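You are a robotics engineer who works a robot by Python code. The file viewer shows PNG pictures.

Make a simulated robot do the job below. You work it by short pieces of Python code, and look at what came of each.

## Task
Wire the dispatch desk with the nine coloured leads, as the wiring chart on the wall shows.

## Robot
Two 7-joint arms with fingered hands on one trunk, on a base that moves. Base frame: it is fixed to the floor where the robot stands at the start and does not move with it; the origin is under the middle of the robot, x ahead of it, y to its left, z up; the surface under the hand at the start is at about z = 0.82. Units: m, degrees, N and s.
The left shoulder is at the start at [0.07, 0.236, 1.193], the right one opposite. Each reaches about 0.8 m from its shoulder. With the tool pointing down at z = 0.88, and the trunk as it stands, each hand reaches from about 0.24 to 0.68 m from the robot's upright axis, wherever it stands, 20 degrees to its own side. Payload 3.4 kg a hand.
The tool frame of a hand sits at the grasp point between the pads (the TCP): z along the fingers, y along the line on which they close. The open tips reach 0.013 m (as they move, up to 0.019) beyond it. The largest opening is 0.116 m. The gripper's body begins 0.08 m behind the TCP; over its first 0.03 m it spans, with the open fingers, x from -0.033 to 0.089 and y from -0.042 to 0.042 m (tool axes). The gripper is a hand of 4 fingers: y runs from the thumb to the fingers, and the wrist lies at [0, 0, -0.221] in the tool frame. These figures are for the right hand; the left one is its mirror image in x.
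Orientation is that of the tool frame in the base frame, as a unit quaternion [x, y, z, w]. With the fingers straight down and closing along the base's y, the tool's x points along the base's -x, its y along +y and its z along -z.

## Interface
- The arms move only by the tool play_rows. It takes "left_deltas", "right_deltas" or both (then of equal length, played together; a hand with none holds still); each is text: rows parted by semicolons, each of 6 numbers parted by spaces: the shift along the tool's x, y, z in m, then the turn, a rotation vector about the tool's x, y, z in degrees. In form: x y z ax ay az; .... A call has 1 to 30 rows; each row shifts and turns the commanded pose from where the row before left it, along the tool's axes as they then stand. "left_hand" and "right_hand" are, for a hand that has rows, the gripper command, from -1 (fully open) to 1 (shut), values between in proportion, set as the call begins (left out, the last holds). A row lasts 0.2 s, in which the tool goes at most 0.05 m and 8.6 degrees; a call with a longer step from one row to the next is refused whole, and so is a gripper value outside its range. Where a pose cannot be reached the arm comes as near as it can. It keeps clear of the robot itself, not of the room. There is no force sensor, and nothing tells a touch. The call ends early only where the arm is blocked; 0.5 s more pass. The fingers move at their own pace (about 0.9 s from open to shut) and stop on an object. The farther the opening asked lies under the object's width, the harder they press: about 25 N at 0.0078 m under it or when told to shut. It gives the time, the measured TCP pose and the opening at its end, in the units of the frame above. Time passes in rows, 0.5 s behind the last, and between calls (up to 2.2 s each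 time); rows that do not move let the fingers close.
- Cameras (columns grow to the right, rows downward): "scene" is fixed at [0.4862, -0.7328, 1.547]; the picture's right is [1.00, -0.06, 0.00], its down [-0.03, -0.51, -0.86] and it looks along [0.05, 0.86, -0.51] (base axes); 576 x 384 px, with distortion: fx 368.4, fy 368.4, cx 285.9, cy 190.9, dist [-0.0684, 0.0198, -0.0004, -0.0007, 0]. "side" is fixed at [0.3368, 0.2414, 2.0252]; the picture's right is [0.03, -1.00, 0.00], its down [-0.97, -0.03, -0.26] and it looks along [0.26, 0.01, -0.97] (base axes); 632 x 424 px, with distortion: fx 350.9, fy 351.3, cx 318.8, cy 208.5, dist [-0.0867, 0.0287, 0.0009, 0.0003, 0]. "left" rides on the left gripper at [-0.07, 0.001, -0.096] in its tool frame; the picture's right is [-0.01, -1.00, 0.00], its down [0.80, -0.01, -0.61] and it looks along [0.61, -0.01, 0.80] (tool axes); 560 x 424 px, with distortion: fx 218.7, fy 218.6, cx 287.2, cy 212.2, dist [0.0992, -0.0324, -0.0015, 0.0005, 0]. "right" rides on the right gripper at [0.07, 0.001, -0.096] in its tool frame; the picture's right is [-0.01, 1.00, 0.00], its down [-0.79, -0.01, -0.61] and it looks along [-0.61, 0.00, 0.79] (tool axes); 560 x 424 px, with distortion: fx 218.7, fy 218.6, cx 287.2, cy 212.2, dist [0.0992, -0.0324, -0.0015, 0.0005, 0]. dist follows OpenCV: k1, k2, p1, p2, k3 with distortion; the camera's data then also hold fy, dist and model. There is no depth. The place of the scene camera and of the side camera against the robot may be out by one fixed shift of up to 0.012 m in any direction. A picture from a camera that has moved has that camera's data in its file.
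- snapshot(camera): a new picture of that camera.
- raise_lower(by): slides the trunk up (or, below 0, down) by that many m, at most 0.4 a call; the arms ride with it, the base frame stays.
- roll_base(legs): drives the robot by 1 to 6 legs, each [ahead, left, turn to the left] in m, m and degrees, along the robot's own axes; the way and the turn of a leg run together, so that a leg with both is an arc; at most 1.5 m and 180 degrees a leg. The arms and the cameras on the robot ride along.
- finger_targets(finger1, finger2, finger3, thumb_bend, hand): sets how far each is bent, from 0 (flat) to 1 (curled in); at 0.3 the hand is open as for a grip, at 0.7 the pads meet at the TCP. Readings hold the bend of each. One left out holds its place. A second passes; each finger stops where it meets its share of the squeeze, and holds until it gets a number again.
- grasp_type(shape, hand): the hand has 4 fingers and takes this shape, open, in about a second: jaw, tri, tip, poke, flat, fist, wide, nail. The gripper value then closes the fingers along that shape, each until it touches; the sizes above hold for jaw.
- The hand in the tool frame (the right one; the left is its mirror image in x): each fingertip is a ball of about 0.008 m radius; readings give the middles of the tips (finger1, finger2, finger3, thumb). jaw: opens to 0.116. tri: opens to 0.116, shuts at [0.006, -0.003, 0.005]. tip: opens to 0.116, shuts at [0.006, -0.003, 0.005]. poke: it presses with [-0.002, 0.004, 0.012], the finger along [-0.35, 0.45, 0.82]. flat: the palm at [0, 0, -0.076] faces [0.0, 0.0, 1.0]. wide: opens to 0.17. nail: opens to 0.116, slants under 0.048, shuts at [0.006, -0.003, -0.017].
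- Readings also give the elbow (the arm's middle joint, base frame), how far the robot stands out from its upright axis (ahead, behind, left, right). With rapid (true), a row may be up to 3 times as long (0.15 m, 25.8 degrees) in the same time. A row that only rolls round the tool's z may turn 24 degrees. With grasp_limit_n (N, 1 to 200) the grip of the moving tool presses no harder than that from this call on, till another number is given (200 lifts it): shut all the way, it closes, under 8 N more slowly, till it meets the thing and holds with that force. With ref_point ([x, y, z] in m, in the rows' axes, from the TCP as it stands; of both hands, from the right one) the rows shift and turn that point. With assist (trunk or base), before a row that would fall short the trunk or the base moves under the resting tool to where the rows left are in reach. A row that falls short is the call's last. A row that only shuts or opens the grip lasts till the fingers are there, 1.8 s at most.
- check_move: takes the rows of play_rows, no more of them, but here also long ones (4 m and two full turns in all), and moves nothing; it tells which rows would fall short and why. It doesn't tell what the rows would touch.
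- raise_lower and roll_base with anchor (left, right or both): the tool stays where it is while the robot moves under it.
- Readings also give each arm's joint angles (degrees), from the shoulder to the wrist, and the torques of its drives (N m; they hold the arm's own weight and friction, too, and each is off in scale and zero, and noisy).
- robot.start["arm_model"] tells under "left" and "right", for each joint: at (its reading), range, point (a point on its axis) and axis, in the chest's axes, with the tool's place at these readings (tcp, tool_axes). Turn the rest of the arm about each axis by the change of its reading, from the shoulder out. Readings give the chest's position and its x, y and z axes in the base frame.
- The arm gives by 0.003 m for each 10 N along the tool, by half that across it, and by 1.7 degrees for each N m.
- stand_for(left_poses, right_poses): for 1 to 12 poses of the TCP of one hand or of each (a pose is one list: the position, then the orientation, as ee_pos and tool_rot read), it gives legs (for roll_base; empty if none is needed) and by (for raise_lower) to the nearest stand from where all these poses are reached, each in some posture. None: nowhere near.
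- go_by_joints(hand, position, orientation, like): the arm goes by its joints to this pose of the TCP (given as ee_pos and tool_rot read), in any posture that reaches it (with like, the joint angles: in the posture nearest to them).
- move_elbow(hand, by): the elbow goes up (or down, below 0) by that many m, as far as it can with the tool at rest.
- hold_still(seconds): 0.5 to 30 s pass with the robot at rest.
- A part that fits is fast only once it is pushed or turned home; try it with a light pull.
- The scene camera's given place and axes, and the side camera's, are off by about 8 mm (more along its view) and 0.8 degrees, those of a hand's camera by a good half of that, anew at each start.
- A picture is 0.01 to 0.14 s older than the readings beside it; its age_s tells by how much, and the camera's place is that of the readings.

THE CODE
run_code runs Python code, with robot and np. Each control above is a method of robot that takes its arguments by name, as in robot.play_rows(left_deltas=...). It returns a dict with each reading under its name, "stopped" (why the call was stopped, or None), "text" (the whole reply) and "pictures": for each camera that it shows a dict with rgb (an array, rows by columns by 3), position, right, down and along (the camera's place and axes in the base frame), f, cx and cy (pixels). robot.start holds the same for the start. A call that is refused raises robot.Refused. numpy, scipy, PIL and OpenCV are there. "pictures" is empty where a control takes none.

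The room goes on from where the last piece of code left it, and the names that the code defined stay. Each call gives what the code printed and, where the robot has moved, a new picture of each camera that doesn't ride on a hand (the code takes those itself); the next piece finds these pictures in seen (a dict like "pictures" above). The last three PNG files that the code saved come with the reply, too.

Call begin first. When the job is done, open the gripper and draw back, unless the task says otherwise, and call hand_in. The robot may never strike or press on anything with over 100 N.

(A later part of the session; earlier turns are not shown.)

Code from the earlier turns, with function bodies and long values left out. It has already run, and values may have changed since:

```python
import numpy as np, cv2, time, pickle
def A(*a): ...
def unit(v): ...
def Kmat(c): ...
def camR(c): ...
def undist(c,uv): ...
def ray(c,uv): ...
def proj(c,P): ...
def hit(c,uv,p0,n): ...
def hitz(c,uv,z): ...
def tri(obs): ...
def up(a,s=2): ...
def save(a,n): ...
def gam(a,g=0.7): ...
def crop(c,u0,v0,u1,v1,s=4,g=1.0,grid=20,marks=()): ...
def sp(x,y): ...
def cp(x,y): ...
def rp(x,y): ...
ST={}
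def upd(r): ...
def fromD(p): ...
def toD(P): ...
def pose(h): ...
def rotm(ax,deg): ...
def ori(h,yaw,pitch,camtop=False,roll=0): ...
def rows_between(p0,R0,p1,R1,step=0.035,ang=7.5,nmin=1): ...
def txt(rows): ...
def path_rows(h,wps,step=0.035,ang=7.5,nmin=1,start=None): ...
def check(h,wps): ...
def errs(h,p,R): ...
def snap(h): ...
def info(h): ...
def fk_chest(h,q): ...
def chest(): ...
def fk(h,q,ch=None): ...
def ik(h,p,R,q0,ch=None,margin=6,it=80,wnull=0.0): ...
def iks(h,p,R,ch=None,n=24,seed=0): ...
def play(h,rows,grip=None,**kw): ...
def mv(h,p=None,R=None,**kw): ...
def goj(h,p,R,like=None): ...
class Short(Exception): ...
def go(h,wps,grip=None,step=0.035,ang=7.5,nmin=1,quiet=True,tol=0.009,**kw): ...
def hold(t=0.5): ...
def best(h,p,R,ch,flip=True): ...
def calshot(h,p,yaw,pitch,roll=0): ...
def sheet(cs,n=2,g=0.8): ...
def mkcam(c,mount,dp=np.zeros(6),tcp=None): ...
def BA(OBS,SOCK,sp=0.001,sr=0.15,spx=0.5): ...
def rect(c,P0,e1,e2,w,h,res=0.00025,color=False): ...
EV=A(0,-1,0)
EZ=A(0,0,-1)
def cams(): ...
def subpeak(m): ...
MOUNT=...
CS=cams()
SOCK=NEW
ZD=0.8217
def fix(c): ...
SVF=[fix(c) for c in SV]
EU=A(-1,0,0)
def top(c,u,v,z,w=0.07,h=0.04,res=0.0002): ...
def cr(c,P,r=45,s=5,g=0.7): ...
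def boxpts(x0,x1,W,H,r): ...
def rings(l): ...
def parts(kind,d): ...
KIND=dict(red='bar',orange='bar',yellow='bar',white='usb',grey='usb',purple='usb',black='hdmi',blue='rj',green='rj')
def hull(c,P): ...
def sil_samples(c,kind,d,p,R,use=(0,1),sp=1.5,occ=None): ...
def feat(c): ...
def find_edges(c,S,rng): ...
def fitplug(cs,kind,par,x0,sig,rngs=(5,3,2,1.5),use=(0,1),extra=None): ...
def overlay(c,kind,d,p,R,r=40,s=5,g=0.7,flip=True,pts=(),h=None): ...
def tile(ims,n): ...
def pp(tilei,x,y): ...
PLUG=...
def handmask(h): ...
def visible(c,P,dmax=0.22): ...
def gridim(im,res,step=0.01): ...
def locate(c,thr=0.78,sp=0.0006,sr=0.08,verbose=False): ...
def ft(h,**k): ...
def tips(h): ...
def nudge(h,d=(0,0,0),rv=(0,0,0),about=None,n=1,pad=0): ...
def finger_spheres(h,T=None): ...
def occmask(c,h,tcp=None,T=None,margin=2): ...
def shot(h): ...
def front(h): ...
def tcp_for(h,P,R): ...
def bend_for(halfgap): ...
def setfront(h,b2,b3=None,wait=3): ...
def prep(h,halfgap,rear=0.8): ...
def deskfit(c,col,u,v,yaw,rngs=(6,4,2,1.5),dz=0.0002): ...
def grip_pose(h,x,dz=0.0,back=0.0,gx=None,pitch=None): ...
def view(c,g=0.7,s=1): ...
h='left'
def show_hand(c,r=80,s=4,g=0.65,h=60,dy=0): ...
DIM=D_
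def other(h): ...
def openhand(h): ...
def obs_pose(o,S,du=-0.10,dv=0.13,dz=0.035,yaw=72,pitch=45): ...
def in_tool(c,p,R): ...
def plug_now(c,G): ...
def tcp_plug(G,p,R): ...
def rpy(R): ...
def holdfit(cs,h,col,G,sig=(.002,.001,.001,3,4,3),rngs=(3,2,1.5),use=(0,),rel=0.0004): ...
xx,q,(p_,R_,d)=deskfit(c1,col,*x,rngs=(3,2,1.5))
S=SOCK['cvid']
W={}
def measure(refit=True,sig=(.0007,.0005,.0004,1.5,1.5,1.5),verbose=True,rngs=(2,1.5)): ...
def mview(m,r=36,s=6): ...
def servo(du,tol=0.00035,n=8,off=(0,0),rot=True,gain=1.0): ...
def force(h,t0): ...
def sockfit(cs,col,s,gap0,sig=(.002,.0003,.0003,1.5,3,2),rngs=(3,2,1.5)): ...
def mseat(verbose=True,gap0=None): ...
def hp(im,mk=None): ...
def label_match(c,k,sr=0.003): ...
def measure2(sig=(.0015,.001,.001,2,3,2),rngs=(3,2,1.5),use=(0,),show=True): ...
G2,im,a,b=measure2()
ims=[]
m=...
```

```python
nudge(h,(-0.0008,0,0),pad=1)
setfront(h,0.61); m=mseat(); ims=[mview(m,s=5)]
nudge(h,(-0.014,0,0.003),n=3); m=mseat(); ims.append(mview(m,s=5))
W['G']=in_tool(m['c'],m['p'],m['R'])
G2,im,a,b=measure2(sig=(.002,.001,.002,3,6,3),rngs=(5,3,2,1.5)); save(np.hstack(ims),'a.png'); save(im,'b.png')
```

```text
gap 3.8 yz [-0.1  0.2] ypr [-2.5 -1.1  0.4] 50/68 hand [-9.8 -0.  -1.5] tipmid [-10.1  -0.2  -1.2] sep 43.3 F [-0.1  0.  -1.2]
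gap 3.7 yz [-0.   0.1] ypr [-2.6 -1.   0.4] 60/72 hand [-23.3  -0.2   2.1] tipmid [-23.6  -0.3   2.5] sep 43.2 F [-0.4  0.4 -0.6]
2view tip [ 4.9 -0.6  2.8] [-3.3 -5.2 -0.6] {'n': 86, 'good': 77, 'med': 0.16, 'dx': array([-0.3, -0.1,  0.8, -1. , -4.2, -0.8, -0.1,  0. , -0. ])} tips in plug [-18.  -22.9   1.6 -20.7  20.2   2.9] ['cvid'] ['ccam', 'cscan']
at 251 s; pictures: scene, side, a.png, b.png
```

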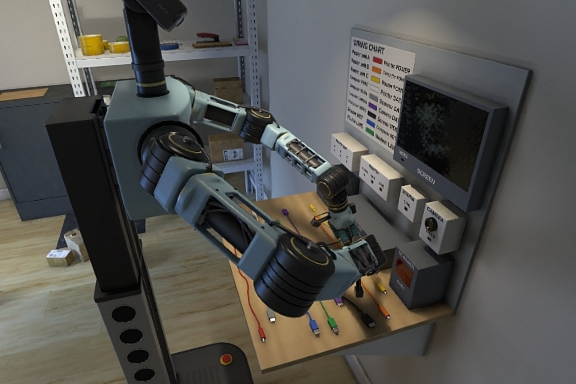

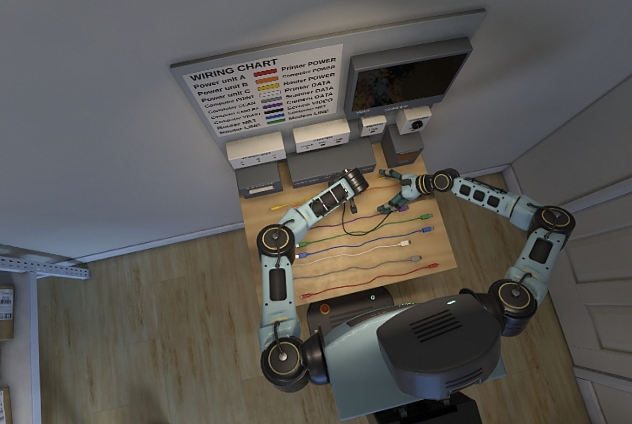

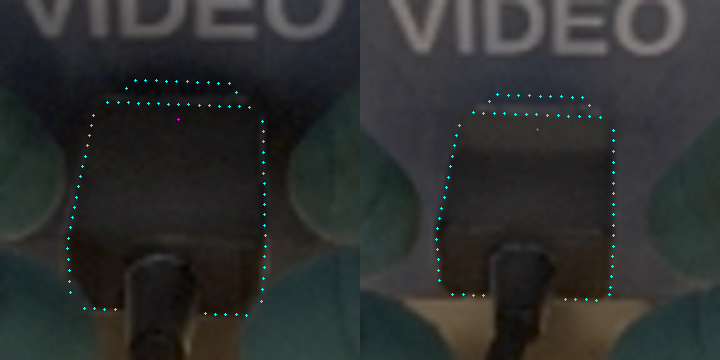

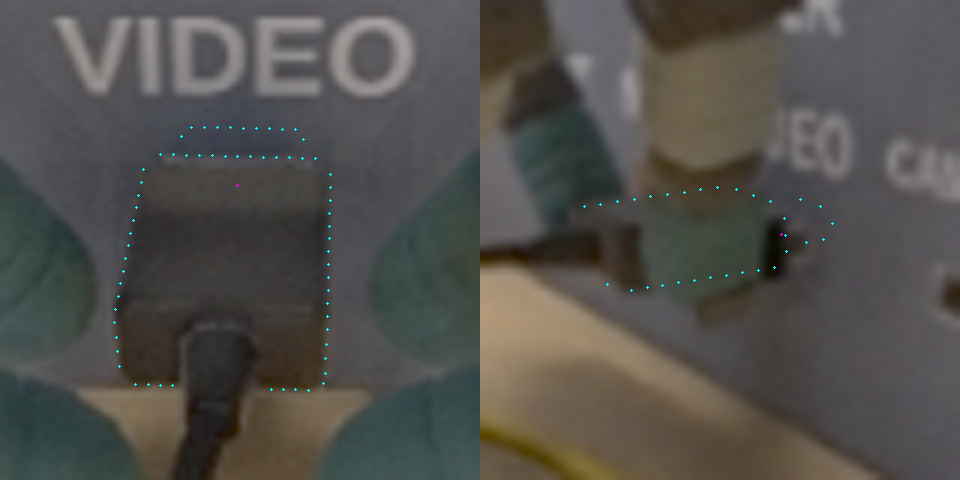

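```python
def handat(h,P,n=3,tol=0.0007):
    for i in range(n):
        c=locate(shot(h)); e=A(P)-(c['tcp'][0]+c['tcp'][1]@front(h))
        if np.abs(e).max()<tol: break
        nudge(h,e*(1 if np.abs(e).max()>0.002 else 0.75),n=int(np.linalg.norm(e)/0.006)+1,pad=1)
    return c
handat(h,S+A(-0.043,0.001,-0.0008))
setfront(h,0.675); print(tips(h)[1:3].ravel())
W['gap']=0.0045; m=mseat(); W['t0']=A(ST[h+'_joint torques']); ims=[mview(m,s=4)]
for i in range(7):
    nudge(h,(0.002,0,0),pad=1); m=mseat(); ims.append(mview(m,s=4))
    if force(h,W['t0'])[0]>20: break
save(tile(ims,4),'a.png')
```

```text
[ 0.0186  0.0123  0.0044  0.0185 -0.0123  0.0045]
gap 1.7 yz [0.2 0.1] ypr [-2.   0.8 -0.7] 35/38 hand [-42.3   0.9  -0.6] tipmid [-42.9   0.9  -0.2] sep 24.6 F [-0.3  0.1 -0.7]
gap 2.3 yz [0.1 0. ] ypr [-1.9  1.  -0.6] 34/36 hand [-40.    0.6  -1.3] tipmid [-40.6   0.6  -0.9] sep 24.6 F [ 0.7 -0.4 -1.2]
gap 1.5 yz [0.2 0.1] ypr [-1.6  0.8 -0.7] 25/36 hand [-37.1   0.9  -1.4] tipmid [-37.6   0.9  -1. ] sep 24.6 F [ 1.6 -0.4 -0.3]
gap 1.2 yz [0.2 0. ] ypr [-1.9  0.5 -0.5] 32/35 hand [-37.4   0.8  -0.6] tipmid [-37.8   0.6  -0.5] sep 24.3 F [ 2.7 -0.   1.1]
gap 2.0 yz [0.1 0. ] ypr [-1.6  0.5  0.1] 26/32 hand [-36.4   1.   -0.8] tipmid [-36.5   1.1   0.9] sep 25.0 F [ 6.6 -0.3 -0.2]
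gap 2.0 yz [0.3 0. ] ypr [-2.9  0.7 -0.2] 31/35 hand [-35.2   1.   -1.3] tipmid [-35.4   1.    0. ] sep 25.2 F [ 8.9 -0.7 -0.3]
gap -0.2 yz [0.2 0.1] ypr [-2.   1.3 -0.6] 31/34 hand [-32.4   0.5  -1.3] tipmid [-32.6   0.5  -0. ] sep 25.2 F [ 9.4 -1.1 -0. ]
gap -0.6 yz [0. 0.] ypr [ 0. -0. -0.] 30/31 hand [-32.9  -0.6   0.4] tipmid [-32.8  -0.6  -1. ] sep 23.3 F [14.6 -1.4 -2.7]
at 259 s; pictures: scene, side, a.png
```

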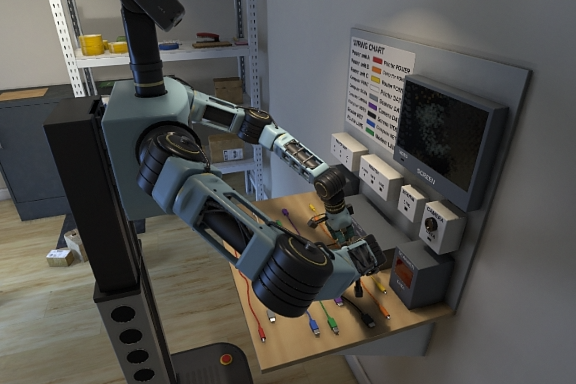

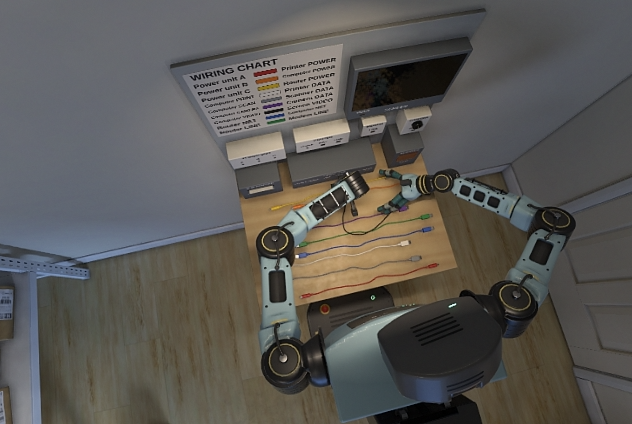

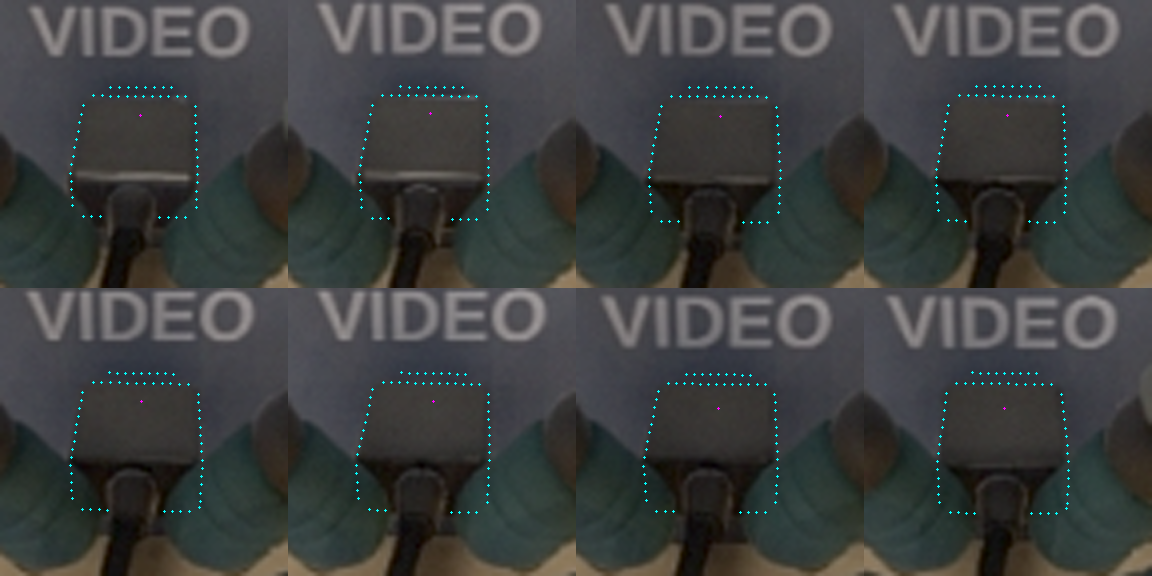

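```python
nudge(h,(-0.009,0,0),n=3); setfront(h,0.61)
handat(h,S+A(-0.016,0,0.0005)); W['gap']=0; m=mseat(); ims=[mview(m,s=5)]
ft(h,finger2=0.72,finger3=0.72); hold(); W['t0']=A(ST[h+'_joint torques']); m=mseat()
for i in range(2):
    nudge(h,(-0.0013,0,0),pad=1); m=mseat()
ims.append(mview(m,s=5))
nudge(h,(0.0026,0,0),pad=1); setfront(h,0.60); m=mseat(); ims.append(mview(m,s=5))
nudge(h,(-0.02,0,0.05),n=4)
b=locate(shot('right')); ims.append(overlay(b,'hdmi',d,S,np.eye(3),r=22,s=8,g=0.55)[:352,:352]); ims[-1]=cv2.resize(ims[-1],(360,360))
save(np.hstack(ims),'a.png')
```

```text
gap -0.1 yz [0.  0.2] ypr [-0.4 -1.3 -0.4] 60/73 hand [-15.5  -0.1   1.3] tipmid [-15.6  -0.2   1.6] sep 41.1 F [-0.2  0.7  1. ]
gap -0.4 yz [ 0.1 -0.1] ypr [-0.  -1.2 -0.2] 39/43 hand [-15.3  -0.1   1.9] tipmid [-15.   -0.7   1.1] sep 33.5 F [0. 0. 0.]
gap -0.4 yz [0.  0.1] ypr [-0.3 -4.6 -0.4] 41/43 hand [-16.4   0.1   1.9] tipmid [-16.2  -0.6   1. ] sep 33.5 F [-1.4  0.7 -0.9]
gap -0.0 yz [ 0.  -0.1] ypr [-0.  -2.1 -0.2] 37/42 hand [-16.9  -0.    1.2] tipmid [-16.6  -0.7   0.3] sep 33.5 F [-3.5  1.  -0.6]
gap 0.1 yz [0.1 0.1] ypr [-0.  -4.5 -0.3] 70/76 hand [-14.7   0.   -0.1] tipmid [-14.7  -0.1   0. ] sep 45.9 F [-0.8  0.1  2.6]
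at 269 s; pictures: scene, side, a.png
```

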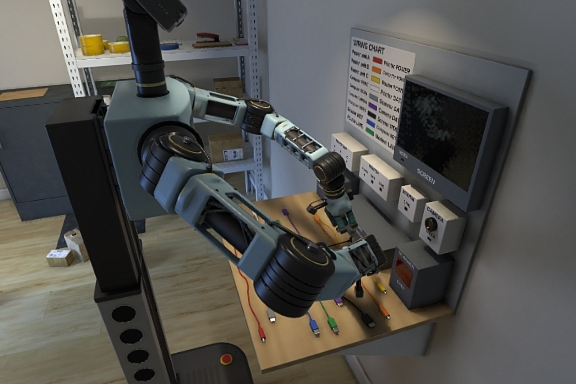

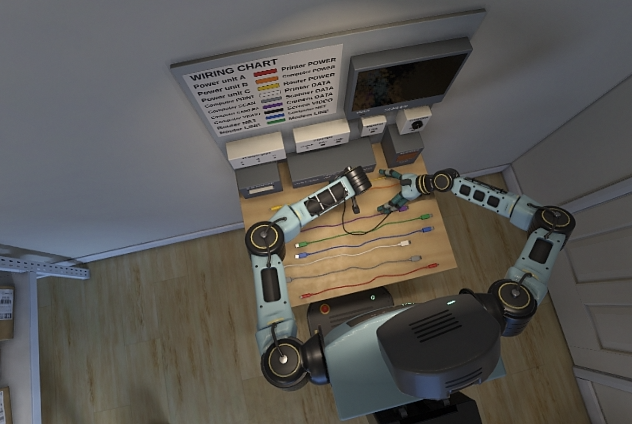

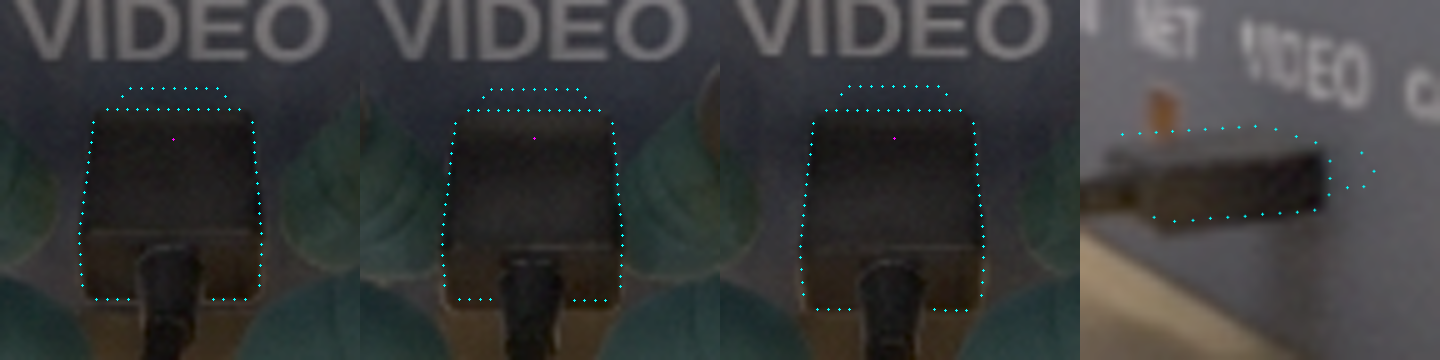

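```python
lib=r'''
PITCH=20
def look_pick(h,col,x,dz=0.05,back=-0.045,pre=0.05,rngs=(8,5,3,2,1.5)):
    p,R=grip_pose(h,x,dz=dz,back=back)
    if pre: mv(h,p+A(0,0,pre),R)
    mv(h,p,R); hold(); c=shot(h); x2,q,(pp_,Rp,d)=deskfit(c,col,*x[:3],rngs=rngs); print('plug',x2[:3],q)
    W.update(h=h,col=col,x=x2[:3],look=c)
    return np.hstack([view(c),overlay(c,KIND[col],d,pp_,Rp,r=53,s=4)])
def topview(c,u=0.22,v=0.0,w=0.76,hh=0.5,res=0.0007,z=None):
    im=gam(rect(c,A(u,v,(ZD+0.005) if z is None else z),EV,EU,w,hh,res,True)[0],0.85).copy(); ny,nx=im.shape[:2]
    for vv in np.arange(-0.4,0.41,0.05):
        x=int(round(nx//2-(vv-v)/res))
        if 0<=x<nx: cv2.line(im,(x,0),(x,8),(255,255,0),1); cv2.putText(im,'%.2f'%vv,(x-14,20),0,0.4,(255,255,0),1)
    for uu in np.arange(0,0.51,0.05):
        y=int(round(ny//2-(uu-u)/res))
        if 0<=y<ny: cv2.line(im,(0,y),(8,y),(255,255,0),1); cv2.putText(im,'%.2f'%uu,(10,y+4),0,0.4,(255,255,0),1)
    return im
'''
open('lib12.py','w').write(lib); exec(lib)
go('left',[(pose('left')[0]+A(-0.03,0,0.08),None),(A(0.25,0.22,1.05),ori('left',-20,20))])
openhand('left')
h='right'; col='black'
go(h,[(pose(h)[0]+A(-0.02,0,0.1),None),(A(0.25,-0.24,1.02),ori(h,0,20))])
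prep(h,DIM['hdmi'][1]/2+0.004)
save(look_pick(h,col,A(0.2814,-0.2916,-91.7)),'a.png'); info(h)
```

```text
plug [  0.2852  -0.2863 -89.3326] {'n': 110, 'good': 13, 'med': 0.39}
right p [ 0.2829 -0.3011  0.8775] z [-0.0101 -0.3431 -0.9393] x [ 0.0251  0.9389 -0.3432] w 0.013 q [67.5, 49.5, -93.4, 95.8, 60.3, -87.2, 53.5] elb [ 0.0741 -0.4282  1.1913]
at 289 s; pictures: scene, side, a.png
```

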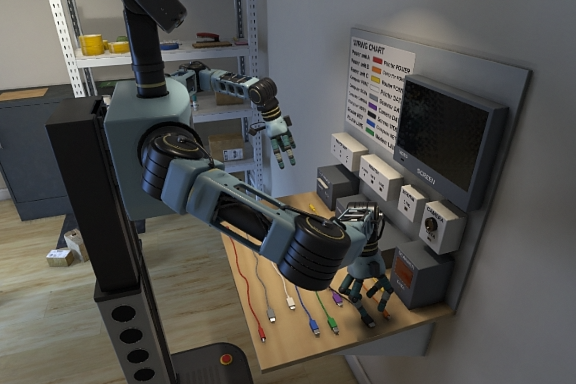

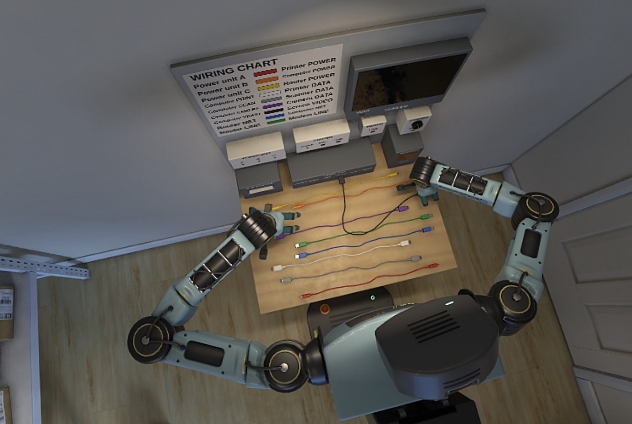

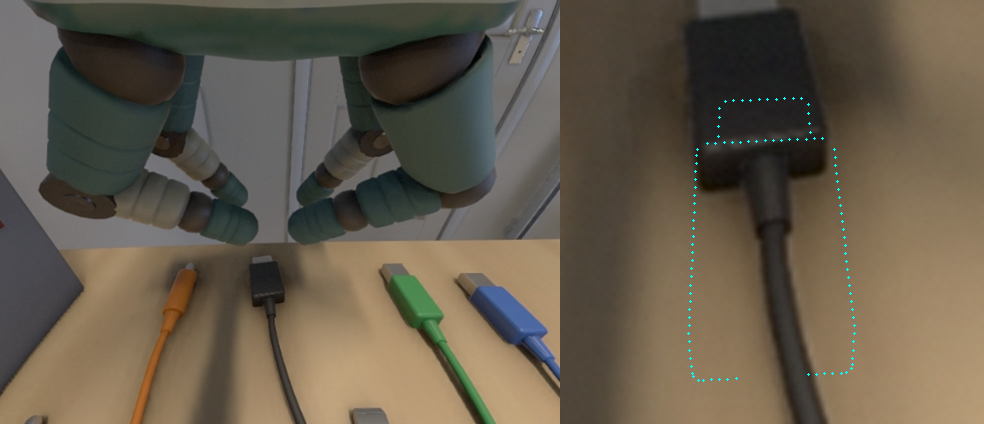

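```python
lib=r'''
def relcol(im):
    f=np.log(im.astype(np.float32)+8); ok=im.sum(2)>0; f=f-np.median(f[ok],0); m=f.mean(2,keepdims=True)
    return np.concatenate([f-m,m],2)
def coarse(c,col,x,rad=0.045,dyaw=30):
    d=DIM[KIND[col]]; res=0.0005; best=(-9,)
    for yaw in np.arange(x[2]-dyaw,x[2]+dyaw+1,5):
        R=rotm('z',yaw); cen=A(x[0],x[1],ZD+d[2]*0.7)-R[:,0]*d[0]/2
        im,uv=rect(c,cen,R[:,0],R[:,1],2*rad+0.05,2*rad+0.04,res,True)
        occ=cv2.remap(c['occ'].astype(np.uint8),uv[...,0],uv[...,1],cv2.INTER_NEAREST,borderMode=cv2.BORDER_CONSTANT,borderValue=1)>0
        im[occ]=0
        if (~occ).sum()<500: continue
        F=relcol(im); r=REFC[col]; ch=np.linalg.norm(F[...,:3]-r[:3],axis=2)/(0.12+0.3*np.linalg.norm(r[:3])); lk=np.exp(-0.5*(ch**2+((F[...,3]-r[3])/0.55)**2)).astype(np.float32); lk[occ]=0.15
        nx=int(d[0]/res)|1; ny=int(d[1]/res)|1; K=-np.ones((ny+16,nx+16),np.float32); K[8:-8,8:-8]=1; K[ny//2+1:ny//2+16,:8]=0; K[4:-4,-8:]*=0.3
        K[K>0]/=K[K>0].sum(); K[K<0]/=-K[K<0].sum()
        m=cv2.matchTemplate(lk,K,cv2.TM_CCORR); _,mx,_,(i,j)=cv2.minMaxLoc(m)
        if mx>best[0]:
            P=cen+R[:,0]*((i-(m.shape[1]-1)/2)*res+d[0]/2)+R[:,1]*(j-(m.shape[0]-1)/2)*res; best=(mx,A(P[0],P[1],yaw))
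    return best
def look_pick(h,col,x,dz=0.05,back=-0.045,pre=0.05,rad=0.04,dyaw=20,move=True):
    if move:
        p,R=grip_pose(h,x,dz=dz,back=back)
        if pre: mv(h,p+A(0,0,pre),R)
        mv(h,p,R); hold()
    c=shot(h); s,x1=coarse(c,col,x,rad,dyaw); x2,q,(pp_,Rp,d)=deskfit(c,col,*x1,rngs=(5,3,2,1.5)); print('coarse %.2f'%s,x1,'plug',x2[:3],q)
    W.update(h=h,col=col,x=x2[:3],look=c,lookq=q)
    return np.hstack([view(c),overlay(c,KIND[col],d,pp_,Rp,r=53,s=4)])
'''
open('lib13.py','w').write(lib); exec(lib)
REFC={}
for col in KIND:
    u,v=PLUG[col,'L']; c=SVF[9] if u>0.12 else SVF[8]
    im,_=rect(c,A(u,v-0.014,ZD+0.008),EV,EU,0.1,0.08,0.0005,True); F=relcol(im); ny,nx=F.shape[:2]
    if col in('white','blue'):
        im,_=rect(SVF[8],A(u,v-0.014,ZD+0.008),EV,EU,0.1,0.08,0.0005,True); F=relcol(im)
    REFC[col]=np.median(F[ny//2-6:ny//2+7,nx//2-15:nx//2+16].reshape(-1,4),0); print(col,REFC[col])
col='black'
look_pick(h,col,A(0.2814,-0.2916,-91.7),move=False)
save(look_pick(h,col,W['x'],pre=0),'a.png')
```

```text
red [ 0.5301 -0.2773 -0.2475  0.0356]
orange [ 0.4402  0.0258 -0.4657 -0.2188]
yellow [ 0.2038  0.2252 -0.4283  0.0446]
white [-0.1484 -0.0265  0.1743  0.3956]
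grey [-0.1428 -0.0291  0.1732  0.1692]
purple [-0.148  -0.3833  0.5298 -0.2369]
black [-0.2126 -0.0347  0.2484 -0.8489]
blue [-0.624  -0.1212  0.7437 -0.2926]
green [-0.3768  0.3089  0.0689 -0.3888]
coarse 0.33 [  0.2872  -0.3058 -86.7   ] plug [  0.2878  -0.3052 -83.6481] {'n': 91, 'good': 28, 'med': 0.34}
coarse 0.55 [  0.2895  -0.3135 -78.6481] plug [  0.2883  -0.3126 -82.0601] {'n': 96, 'good': 74, 'med': 0.2}
at 290 s; pictures: scene, side, a.png
```

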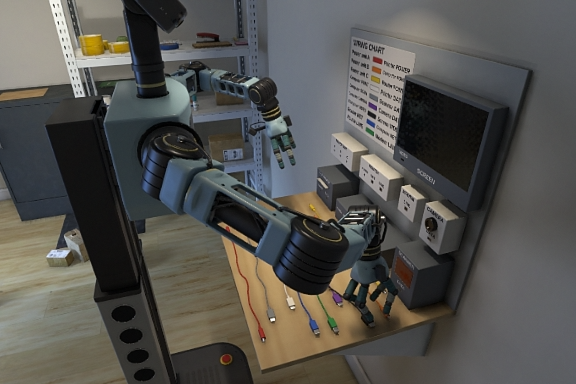

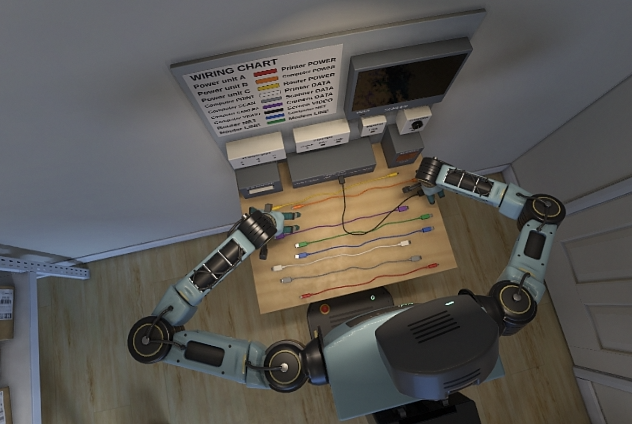

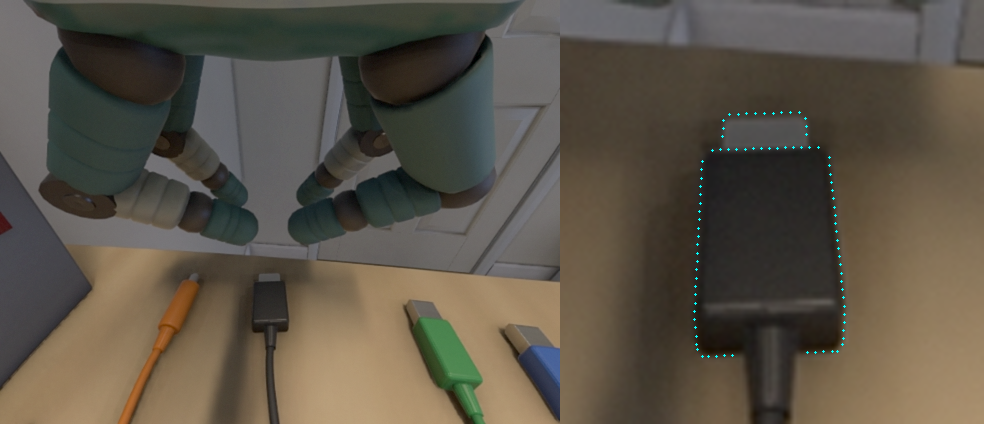

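```python
lib=r'''
GRIPX=0.017
def fpos(h,c=None):
    p,R=(c['tcp'] if c else pose(h)); return p+R@front(h)
def sep(h): T=tips(h); return float(np.linalg.norm(T[1]-T[2]))
def descend(x=None,press=2.5):
    h,col=W['h'],W['col']; x=W['x'] if x is None else x; kind=KIND[col]
    p,R=grip_pose(h,x,dz=0.02); mv(h,p,R,step=0.02)
    p,R=grip_pose(h,x,dz=0.0035); mv(h,p,R,step=0.006); hold()
    c=shot(h); a=rotm('z',x[2]); x2,q,_=deskfit(c,col,*x,rngs=(3,2,1.5),dz=0.0007)
    lat=(A(x2[0],x2[1],0)-A(x[0],x[1],0))@a[:,1]
    if q['good']<12 or abs(lat)>0.004: lat=0
    e=p+a[:,1]*lat-c['tcp'][0]; t0=A(ST[h+'_joint torques'])
    nudge(h,(e[0]*0.8,e[1]*0.8,e[2]-0.0025))
    for i in range(5):
        F=force(h,t0); z=fpos(h,shot(h))[2]-ZD
        if (F[2]<-press and z<0.0100) or F[2]<-2*press or z<0.0072: break
        nudge(h,(0,0,-0.0008))
    print('down: tip height %.1f'%(z*1e3),'F',F.round(1),'lat %.1f'%(lat*1e3),q)
    W['x']=A(x[0]+a[0,1]*lat,x[1]+a[1,1]*lat,x[2])
def pinch_lift(up_=0.035,b=0.76):
    h,col=W['h'],W['col']; kind=KIND[col]; c0=shot(h)
    ft(h,finger2=b,finger3=b); hold(); c1=shot(h); s1=sep(h)
    x,q,(p_,R_,d)=deskfit(c1,col,*W['x'],rngs=(3,2,1.5),dz=0.0005); G=in_tool(c1,p_,R_)
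    nudge(h,(0,0,up_),n=6); hold(); c2=shot(h); G,q2,P=holdfit([c2],h,col,G,sig=(.001,.001,.001,3,4,3)); W['G']=G
    print('sep %.1f -> %.1f'%(s1*1e3,sep(h)*1e3),'desk',x,'lifted',rpy(P[0][1]),q2,'tips in plug',(((c2['tips'][1:3]-G[0])@G[1])*1e3).round(1).ravel())
    return np.hstack([show_hand(c0,60,3,h=60),show_hand(c1,60,3,h=60),overlay(c2,kind,d,*P[0][:2],r=45,s=4)])
def setrear(h,b,n=3):
    for i in range(n):
        ft(h,finger1=b,thumb_bend=b); B=ST[h+'_bend']
        if abs(B[0]-b)<0.015 and abs(B[3]-b)<0.015 and tips(h)[[0,3],2].min()>0.003: break
'''
open('lib14.py','w').write(lib); exec(lib)
descend()
im=pinch_lift(0.06); save(im,'a.png')
```

```text
down: tip height 7.7 F [-0.6  0.3 -3.5] lat -0.5 {'n': 61, 'good': 51, 'med': 0.12}
sep 34.8 -> 34.0 desk [  0.2876  -0.3124 -81.7916  -0.0003] lifted [-81.7   0.1  -0.6] {'n': 35, 'good': 34, 'med': 0.11, 'dx': array([-0.4,  0.6, -0.7, -0.6, -0.2,  0. ])} tips in plug [-16.1  15.6   2.7 -15.7 -18.4   2.6]
at 299 s; pictures: scene, side, a.png
```

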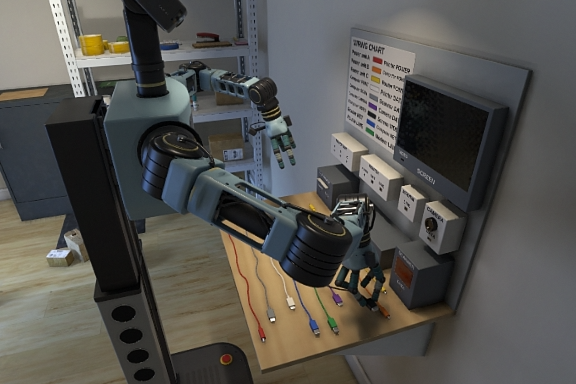

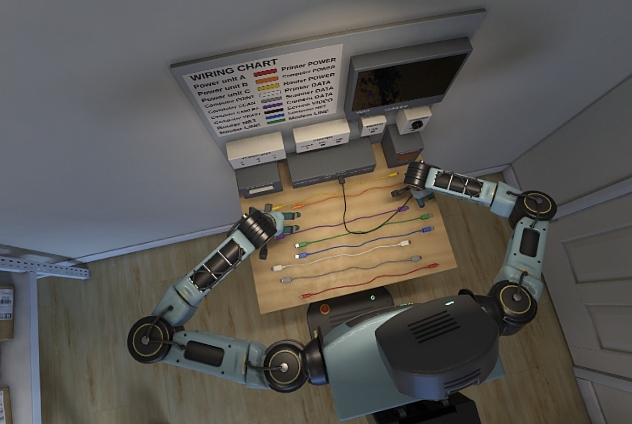

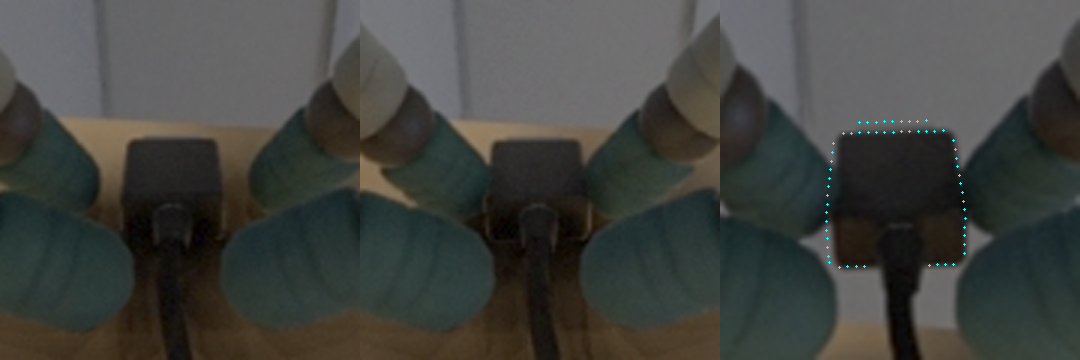

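```python
def gfit(sig=(.001,.001,.001,3,4,3),r=60,s=3,keep=False):
    h,col=W['h'],W['col']; c=shot(h); G,q,P=holdfit([c],h,col,W['G'],sig=sig); print('G fit',rpy(P[0][1]),q,'sep %.1f'%(sep(h)*1e3),'rear',tips(h)[[0,3]].ravel())
    if keep: W['G']=G
    return overlay(c,KIND[col],DIM[KIND[col]],*P[0][:2],r=r,s=s)
ims=[gfit(r=75)]
setrear(h,0.63); ims.append(gfit(r=75))
setrear(h,0.71); ims.append(gfit(r=75))
save(np.hstack(ims),'a.png')
```

```text
G fit [-81.7   0.   -0.7] {'n': 36, 'good': 35, 'med': 0.13, 'dx': array([-0. ,  0. , -0. , -0.1, -0.1, -0. ])} sep 34.0 rear [ 0.0194  0.0143 -0.0173  0.0193 -0.0144 -0.0166]
G fit [-81.1  -0.8   0.5] {'n': 42, 'good': 35, 'med': 0.06, 'dx': array([-0.2, -0.9, -0.2,  1.1, -0.9,  0.6])} sep 34.2 rear [ 0.0196  0.0173  0.0038  0.0191 -0.0181  0.0047]
G fit [-82.6   0.2  -1.1] {'n': 37, 'good': 33, 'med': 0.16, 'dx': array([-0.2, -0.7, -0.3, -0.5,  0.2, -0.9])} sep 32.5 rear [ 0.0195  0.0094  0.005   0.0193 -0.0092  0.005 ]
at 305 s; pictures: scene, side, a.png
```

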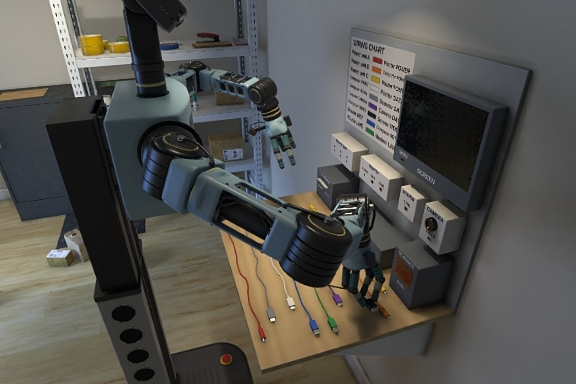

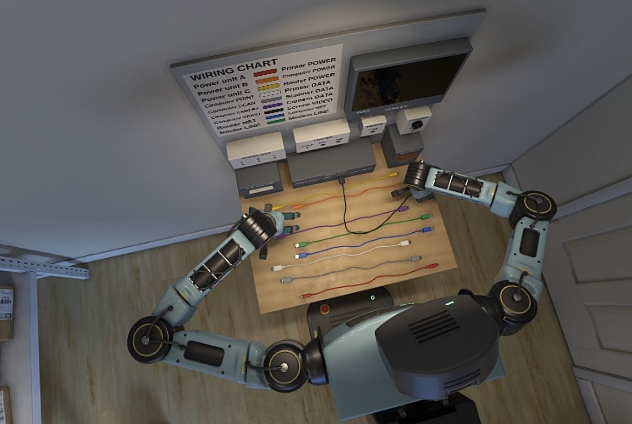

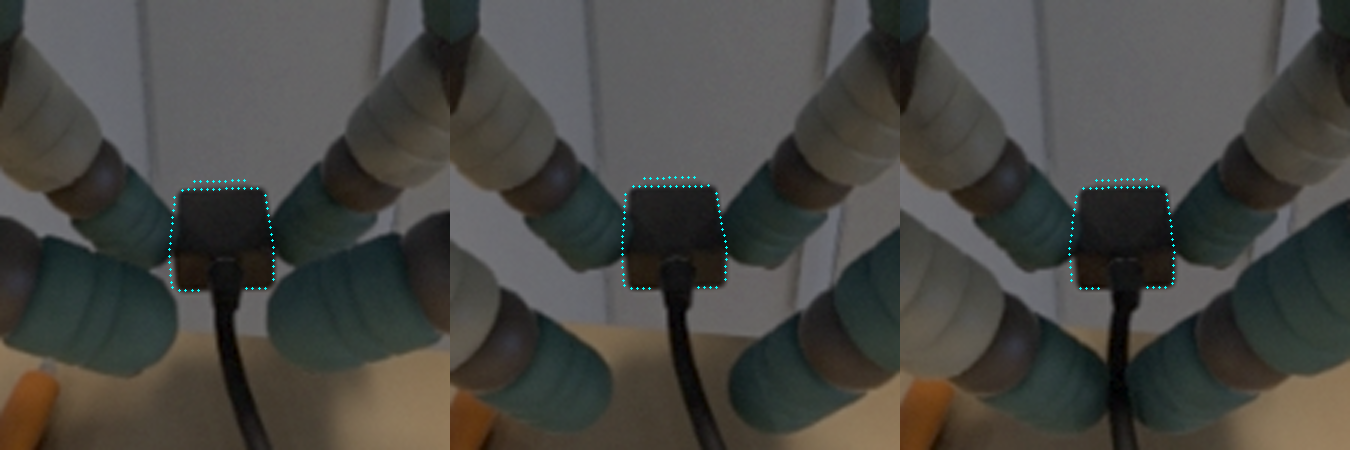

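```python
G=W['G']; S=SOCK['scr']; W['s']='scr'
go(h,[tcp_plug(G,(0.31,-0.28,0.95),rotm('z',-65)),tcp_plug(G,(0.35,-0.16,1.03),rotm('z',-20)),tcp_plug(G,(0.38,-0.10,1.10),np.eye(3))],step=0.02,ang=5)
info(h)
p,R=pose(h); P=fpos(h)
print(check('left',[(P+A(-0.06,0.2,0.0),ori('left',-60,35)),obs_pose('left',P,du=-0.04,yaw=80,dz=0.02)]))
go('left',[(P+A(-0.06,0.2,0.0),ori('left',-60,35)),obs_pose('left',P,du=-0.04,yaw=80,dz=0.02)]); hold(); info('left')
G2,im,a,b=measure2(); print(tips(h))
T=a['tcp'][0]+a['tips']@a['tcp'][1].T
save(np.hstack([view(a),view(b)]),'a.png')
save(gridim(gam(rect(b,P+A(-0.03,0,0),A(1,0,0),EZ,0.14,0.1,0.00015,True)[0],0.6),0.00015*(0.01/0.00015)/67),'b.png')
```

```text
right p [ 0.3418 -0.1028  1.1025] z [ 0.3394  0.0135 -0.9406] x [-0.9406  0.0095 -0.3393] w 0.0026 q [89.5, 36.9, -83.2, 106.0, 73.1, -88.3, -21.2] elb [ 0.1283 -0.3785  1.2753]
every row is in reach
left fingertips at the last pose, as now bent (base frame): [[0.616, 0.185, 1.106], [0.627, 0.16, 1.133], [0.747, 0.215, 1.134], [0.736, 0.239, 1.107]]
left p [0.3191 0.0272 1.1212] z [ 0.1265 -0.6949 -0.7079] x [ 0.1256 -0.6966  0.7063] w 0.116 q [82.4, 47.2, -78.3, 104.8, 105.7, -56.2, -117.8] elb [0.0955 0.4166 1.242 ]
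2view tip [-84.7 -16.  -38.9] [-0.4 -2.1 -0.6] {'n': 49, 'good': 28, 'med': 0.15, 'dx': array([-0.2, -0.6,  0.2, -0.7, -2.1, -0.6,  0. , -0. ,  0. ])} tips in plug [-15.9  15.4   1.8 -15.2 -17.1   2. ] ['rpow', 'scan', 'scr'] ['rline', 'rnet']
[[ 0.0195  0.0094  0.005 ]
 [-0.0183  0.0151  0.0079]
 [-0.0192 -0.0174  0.0071]
 [ 0.0193 -0.0092  0.005 ]]
at 313 s; pictures: scene, side, a.png, b.png
```

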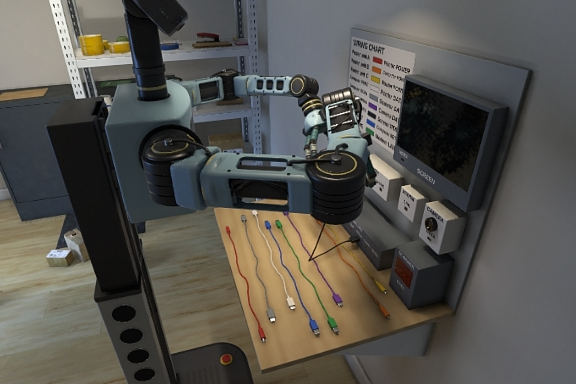

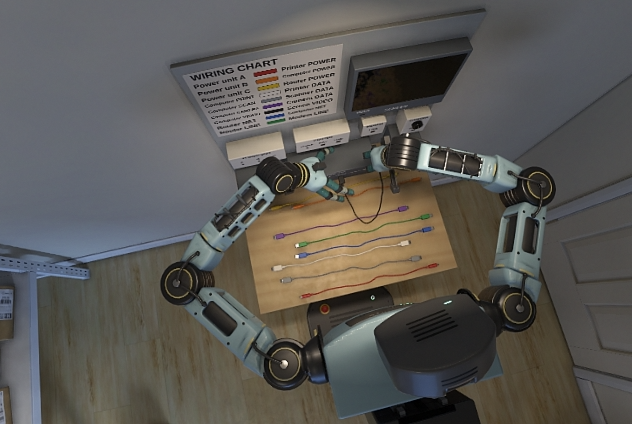

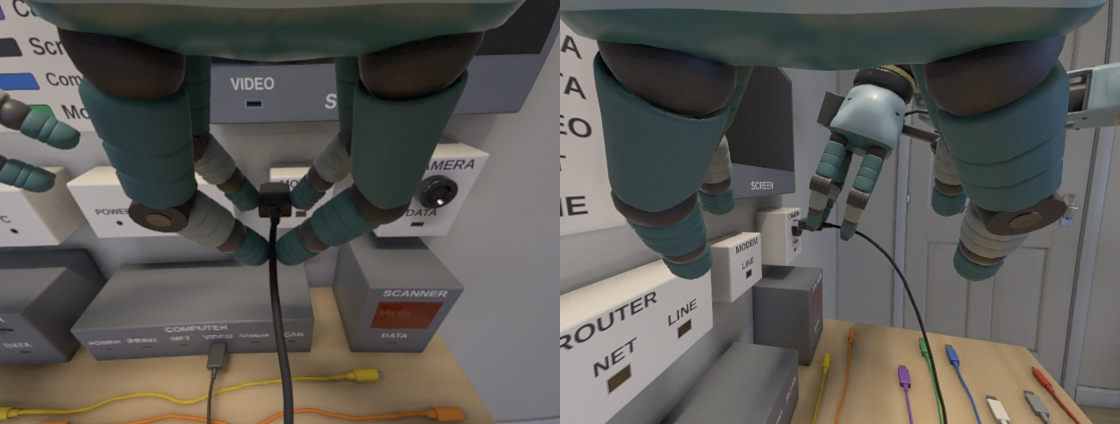

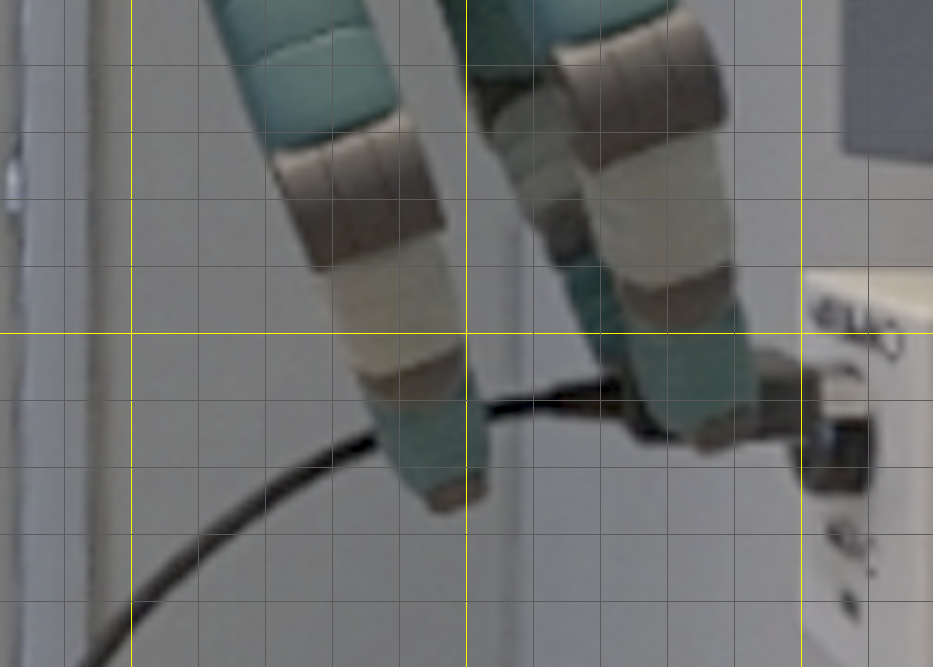

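```python
W['G']=G2
mv('left',*obs_pose('left',S,dz=0.025,dv=0.125))
go(h,[tcp_plug(G2,S+A(-0.06,0,0),np.eye(3)),tcp_plug(G2,S+A(-0.022,0,0),np.eye(3))],step=0.012); hold(); info(h)
G2,im,a,b=measure2(); save(im,'a.png')
```

```text
right p [ 0.4165 -0.0851  1.1428] z [ 0.3056  0.0232 -0.9519] x [-0.9521  0.0032 -0.3057] w 0.0026 q [95.2, 23.6, -81.1, 78.7, 78.6, -90.2, -35.8] elb [ 0.1551 -0.3224  1.2917]
2view tip [-10.6   2.3   4.1] [ 0.1 -5.5  0.5] {'n': 50, 'good': 31, 'med': 0.11, 'dx': array([-0.2, -0. ,  0.5,  0.7, -5.4,  0.1, -0.1, -0. , -0.1])} tips in plug [-15.5  15.5   1.  -14.8 -17.    1.5] ['mline', 'rline', 'rnet', 'scr'] ['rline', 'rnet']
at 317 s; pictures: scene, side, a.png
```

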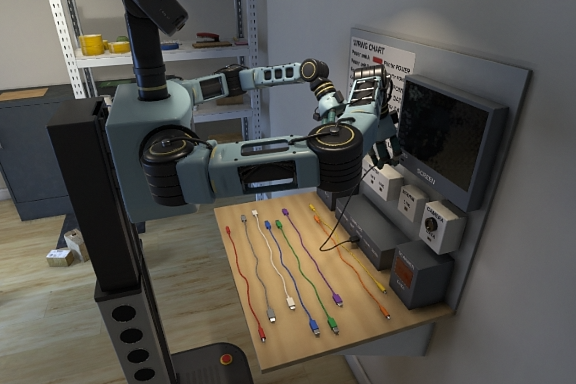

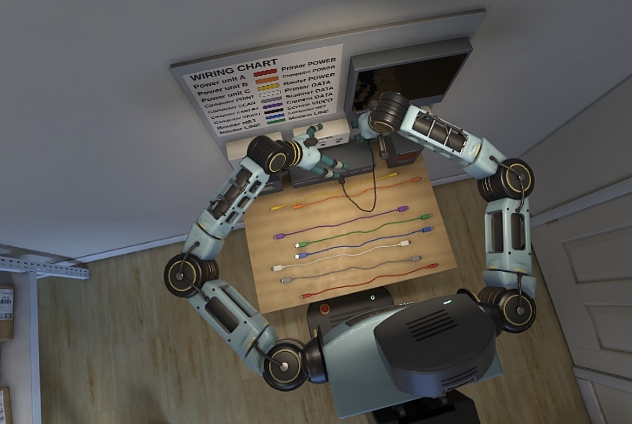

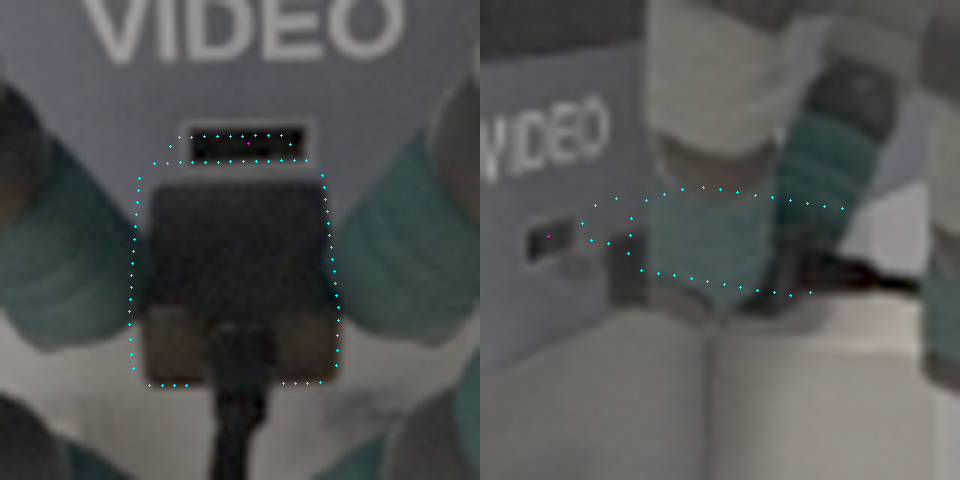

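```python
def ballpts(c,P,r):
    d=unit(P-c['position']); e1=unit(np.cross(d,A(0,0,1))); e2=np.cross(d,e1); an=np.linspace(0,2*np.pi,28,endpoint=False)
    return P+r*(np.cos(an)[:,None]*e1+np.sin(an)[:,None]*e2)
def ballview(c,P,r=0.0075,R_=26,s=6,g=0.55):
    u,v=proj(c,P); u0=int(u-R_); v0=int(v-R_); im=up(gam(c['rgb'][v0:v0+2*R_,u0:u0+2*R_],g),s).copy()
    for q in proj(c,ballpts(c,P,r)): cv2.circle(im,(int(round((q[0]-u0+.5)*s-.5)),int(round((q[1]-v0+.5)*s-.5))),1,(255,255,0),-1)
    return im[::-1,::-1]
NT={'right':A([[.019,.066,.005],[-.019,.066,.005],[-.019,-.066,.005],[.019,-.066,.005]])}; NT['left']=NT['right']*A(-1,1,1)
ims=[]
for c in(CS[5],CS[18]):
    p,R=c['tcp']; c0=mkcam(c,MOUNT[c['name']])
    ims+=[ballview(c0,p+R@t) for t in NT[c['name']]]
T=a['tcp'][0]+a['tips']@a['tcp'][1].T
ims+=[ballview(a,T[1]),ballview(a,T[2]),ballview(b,T[1],R_=13,s=12),ballview(b,T[0],R_=13,s=12)]
save(tile(ims,4),'a.png'); print(a['corr'],b['corr'])
```

```text
[-0.0005 -0.0003 -0.0001] [-0.0003 -0.0005  0.0004]
at 317 s; pictures: a.png
```

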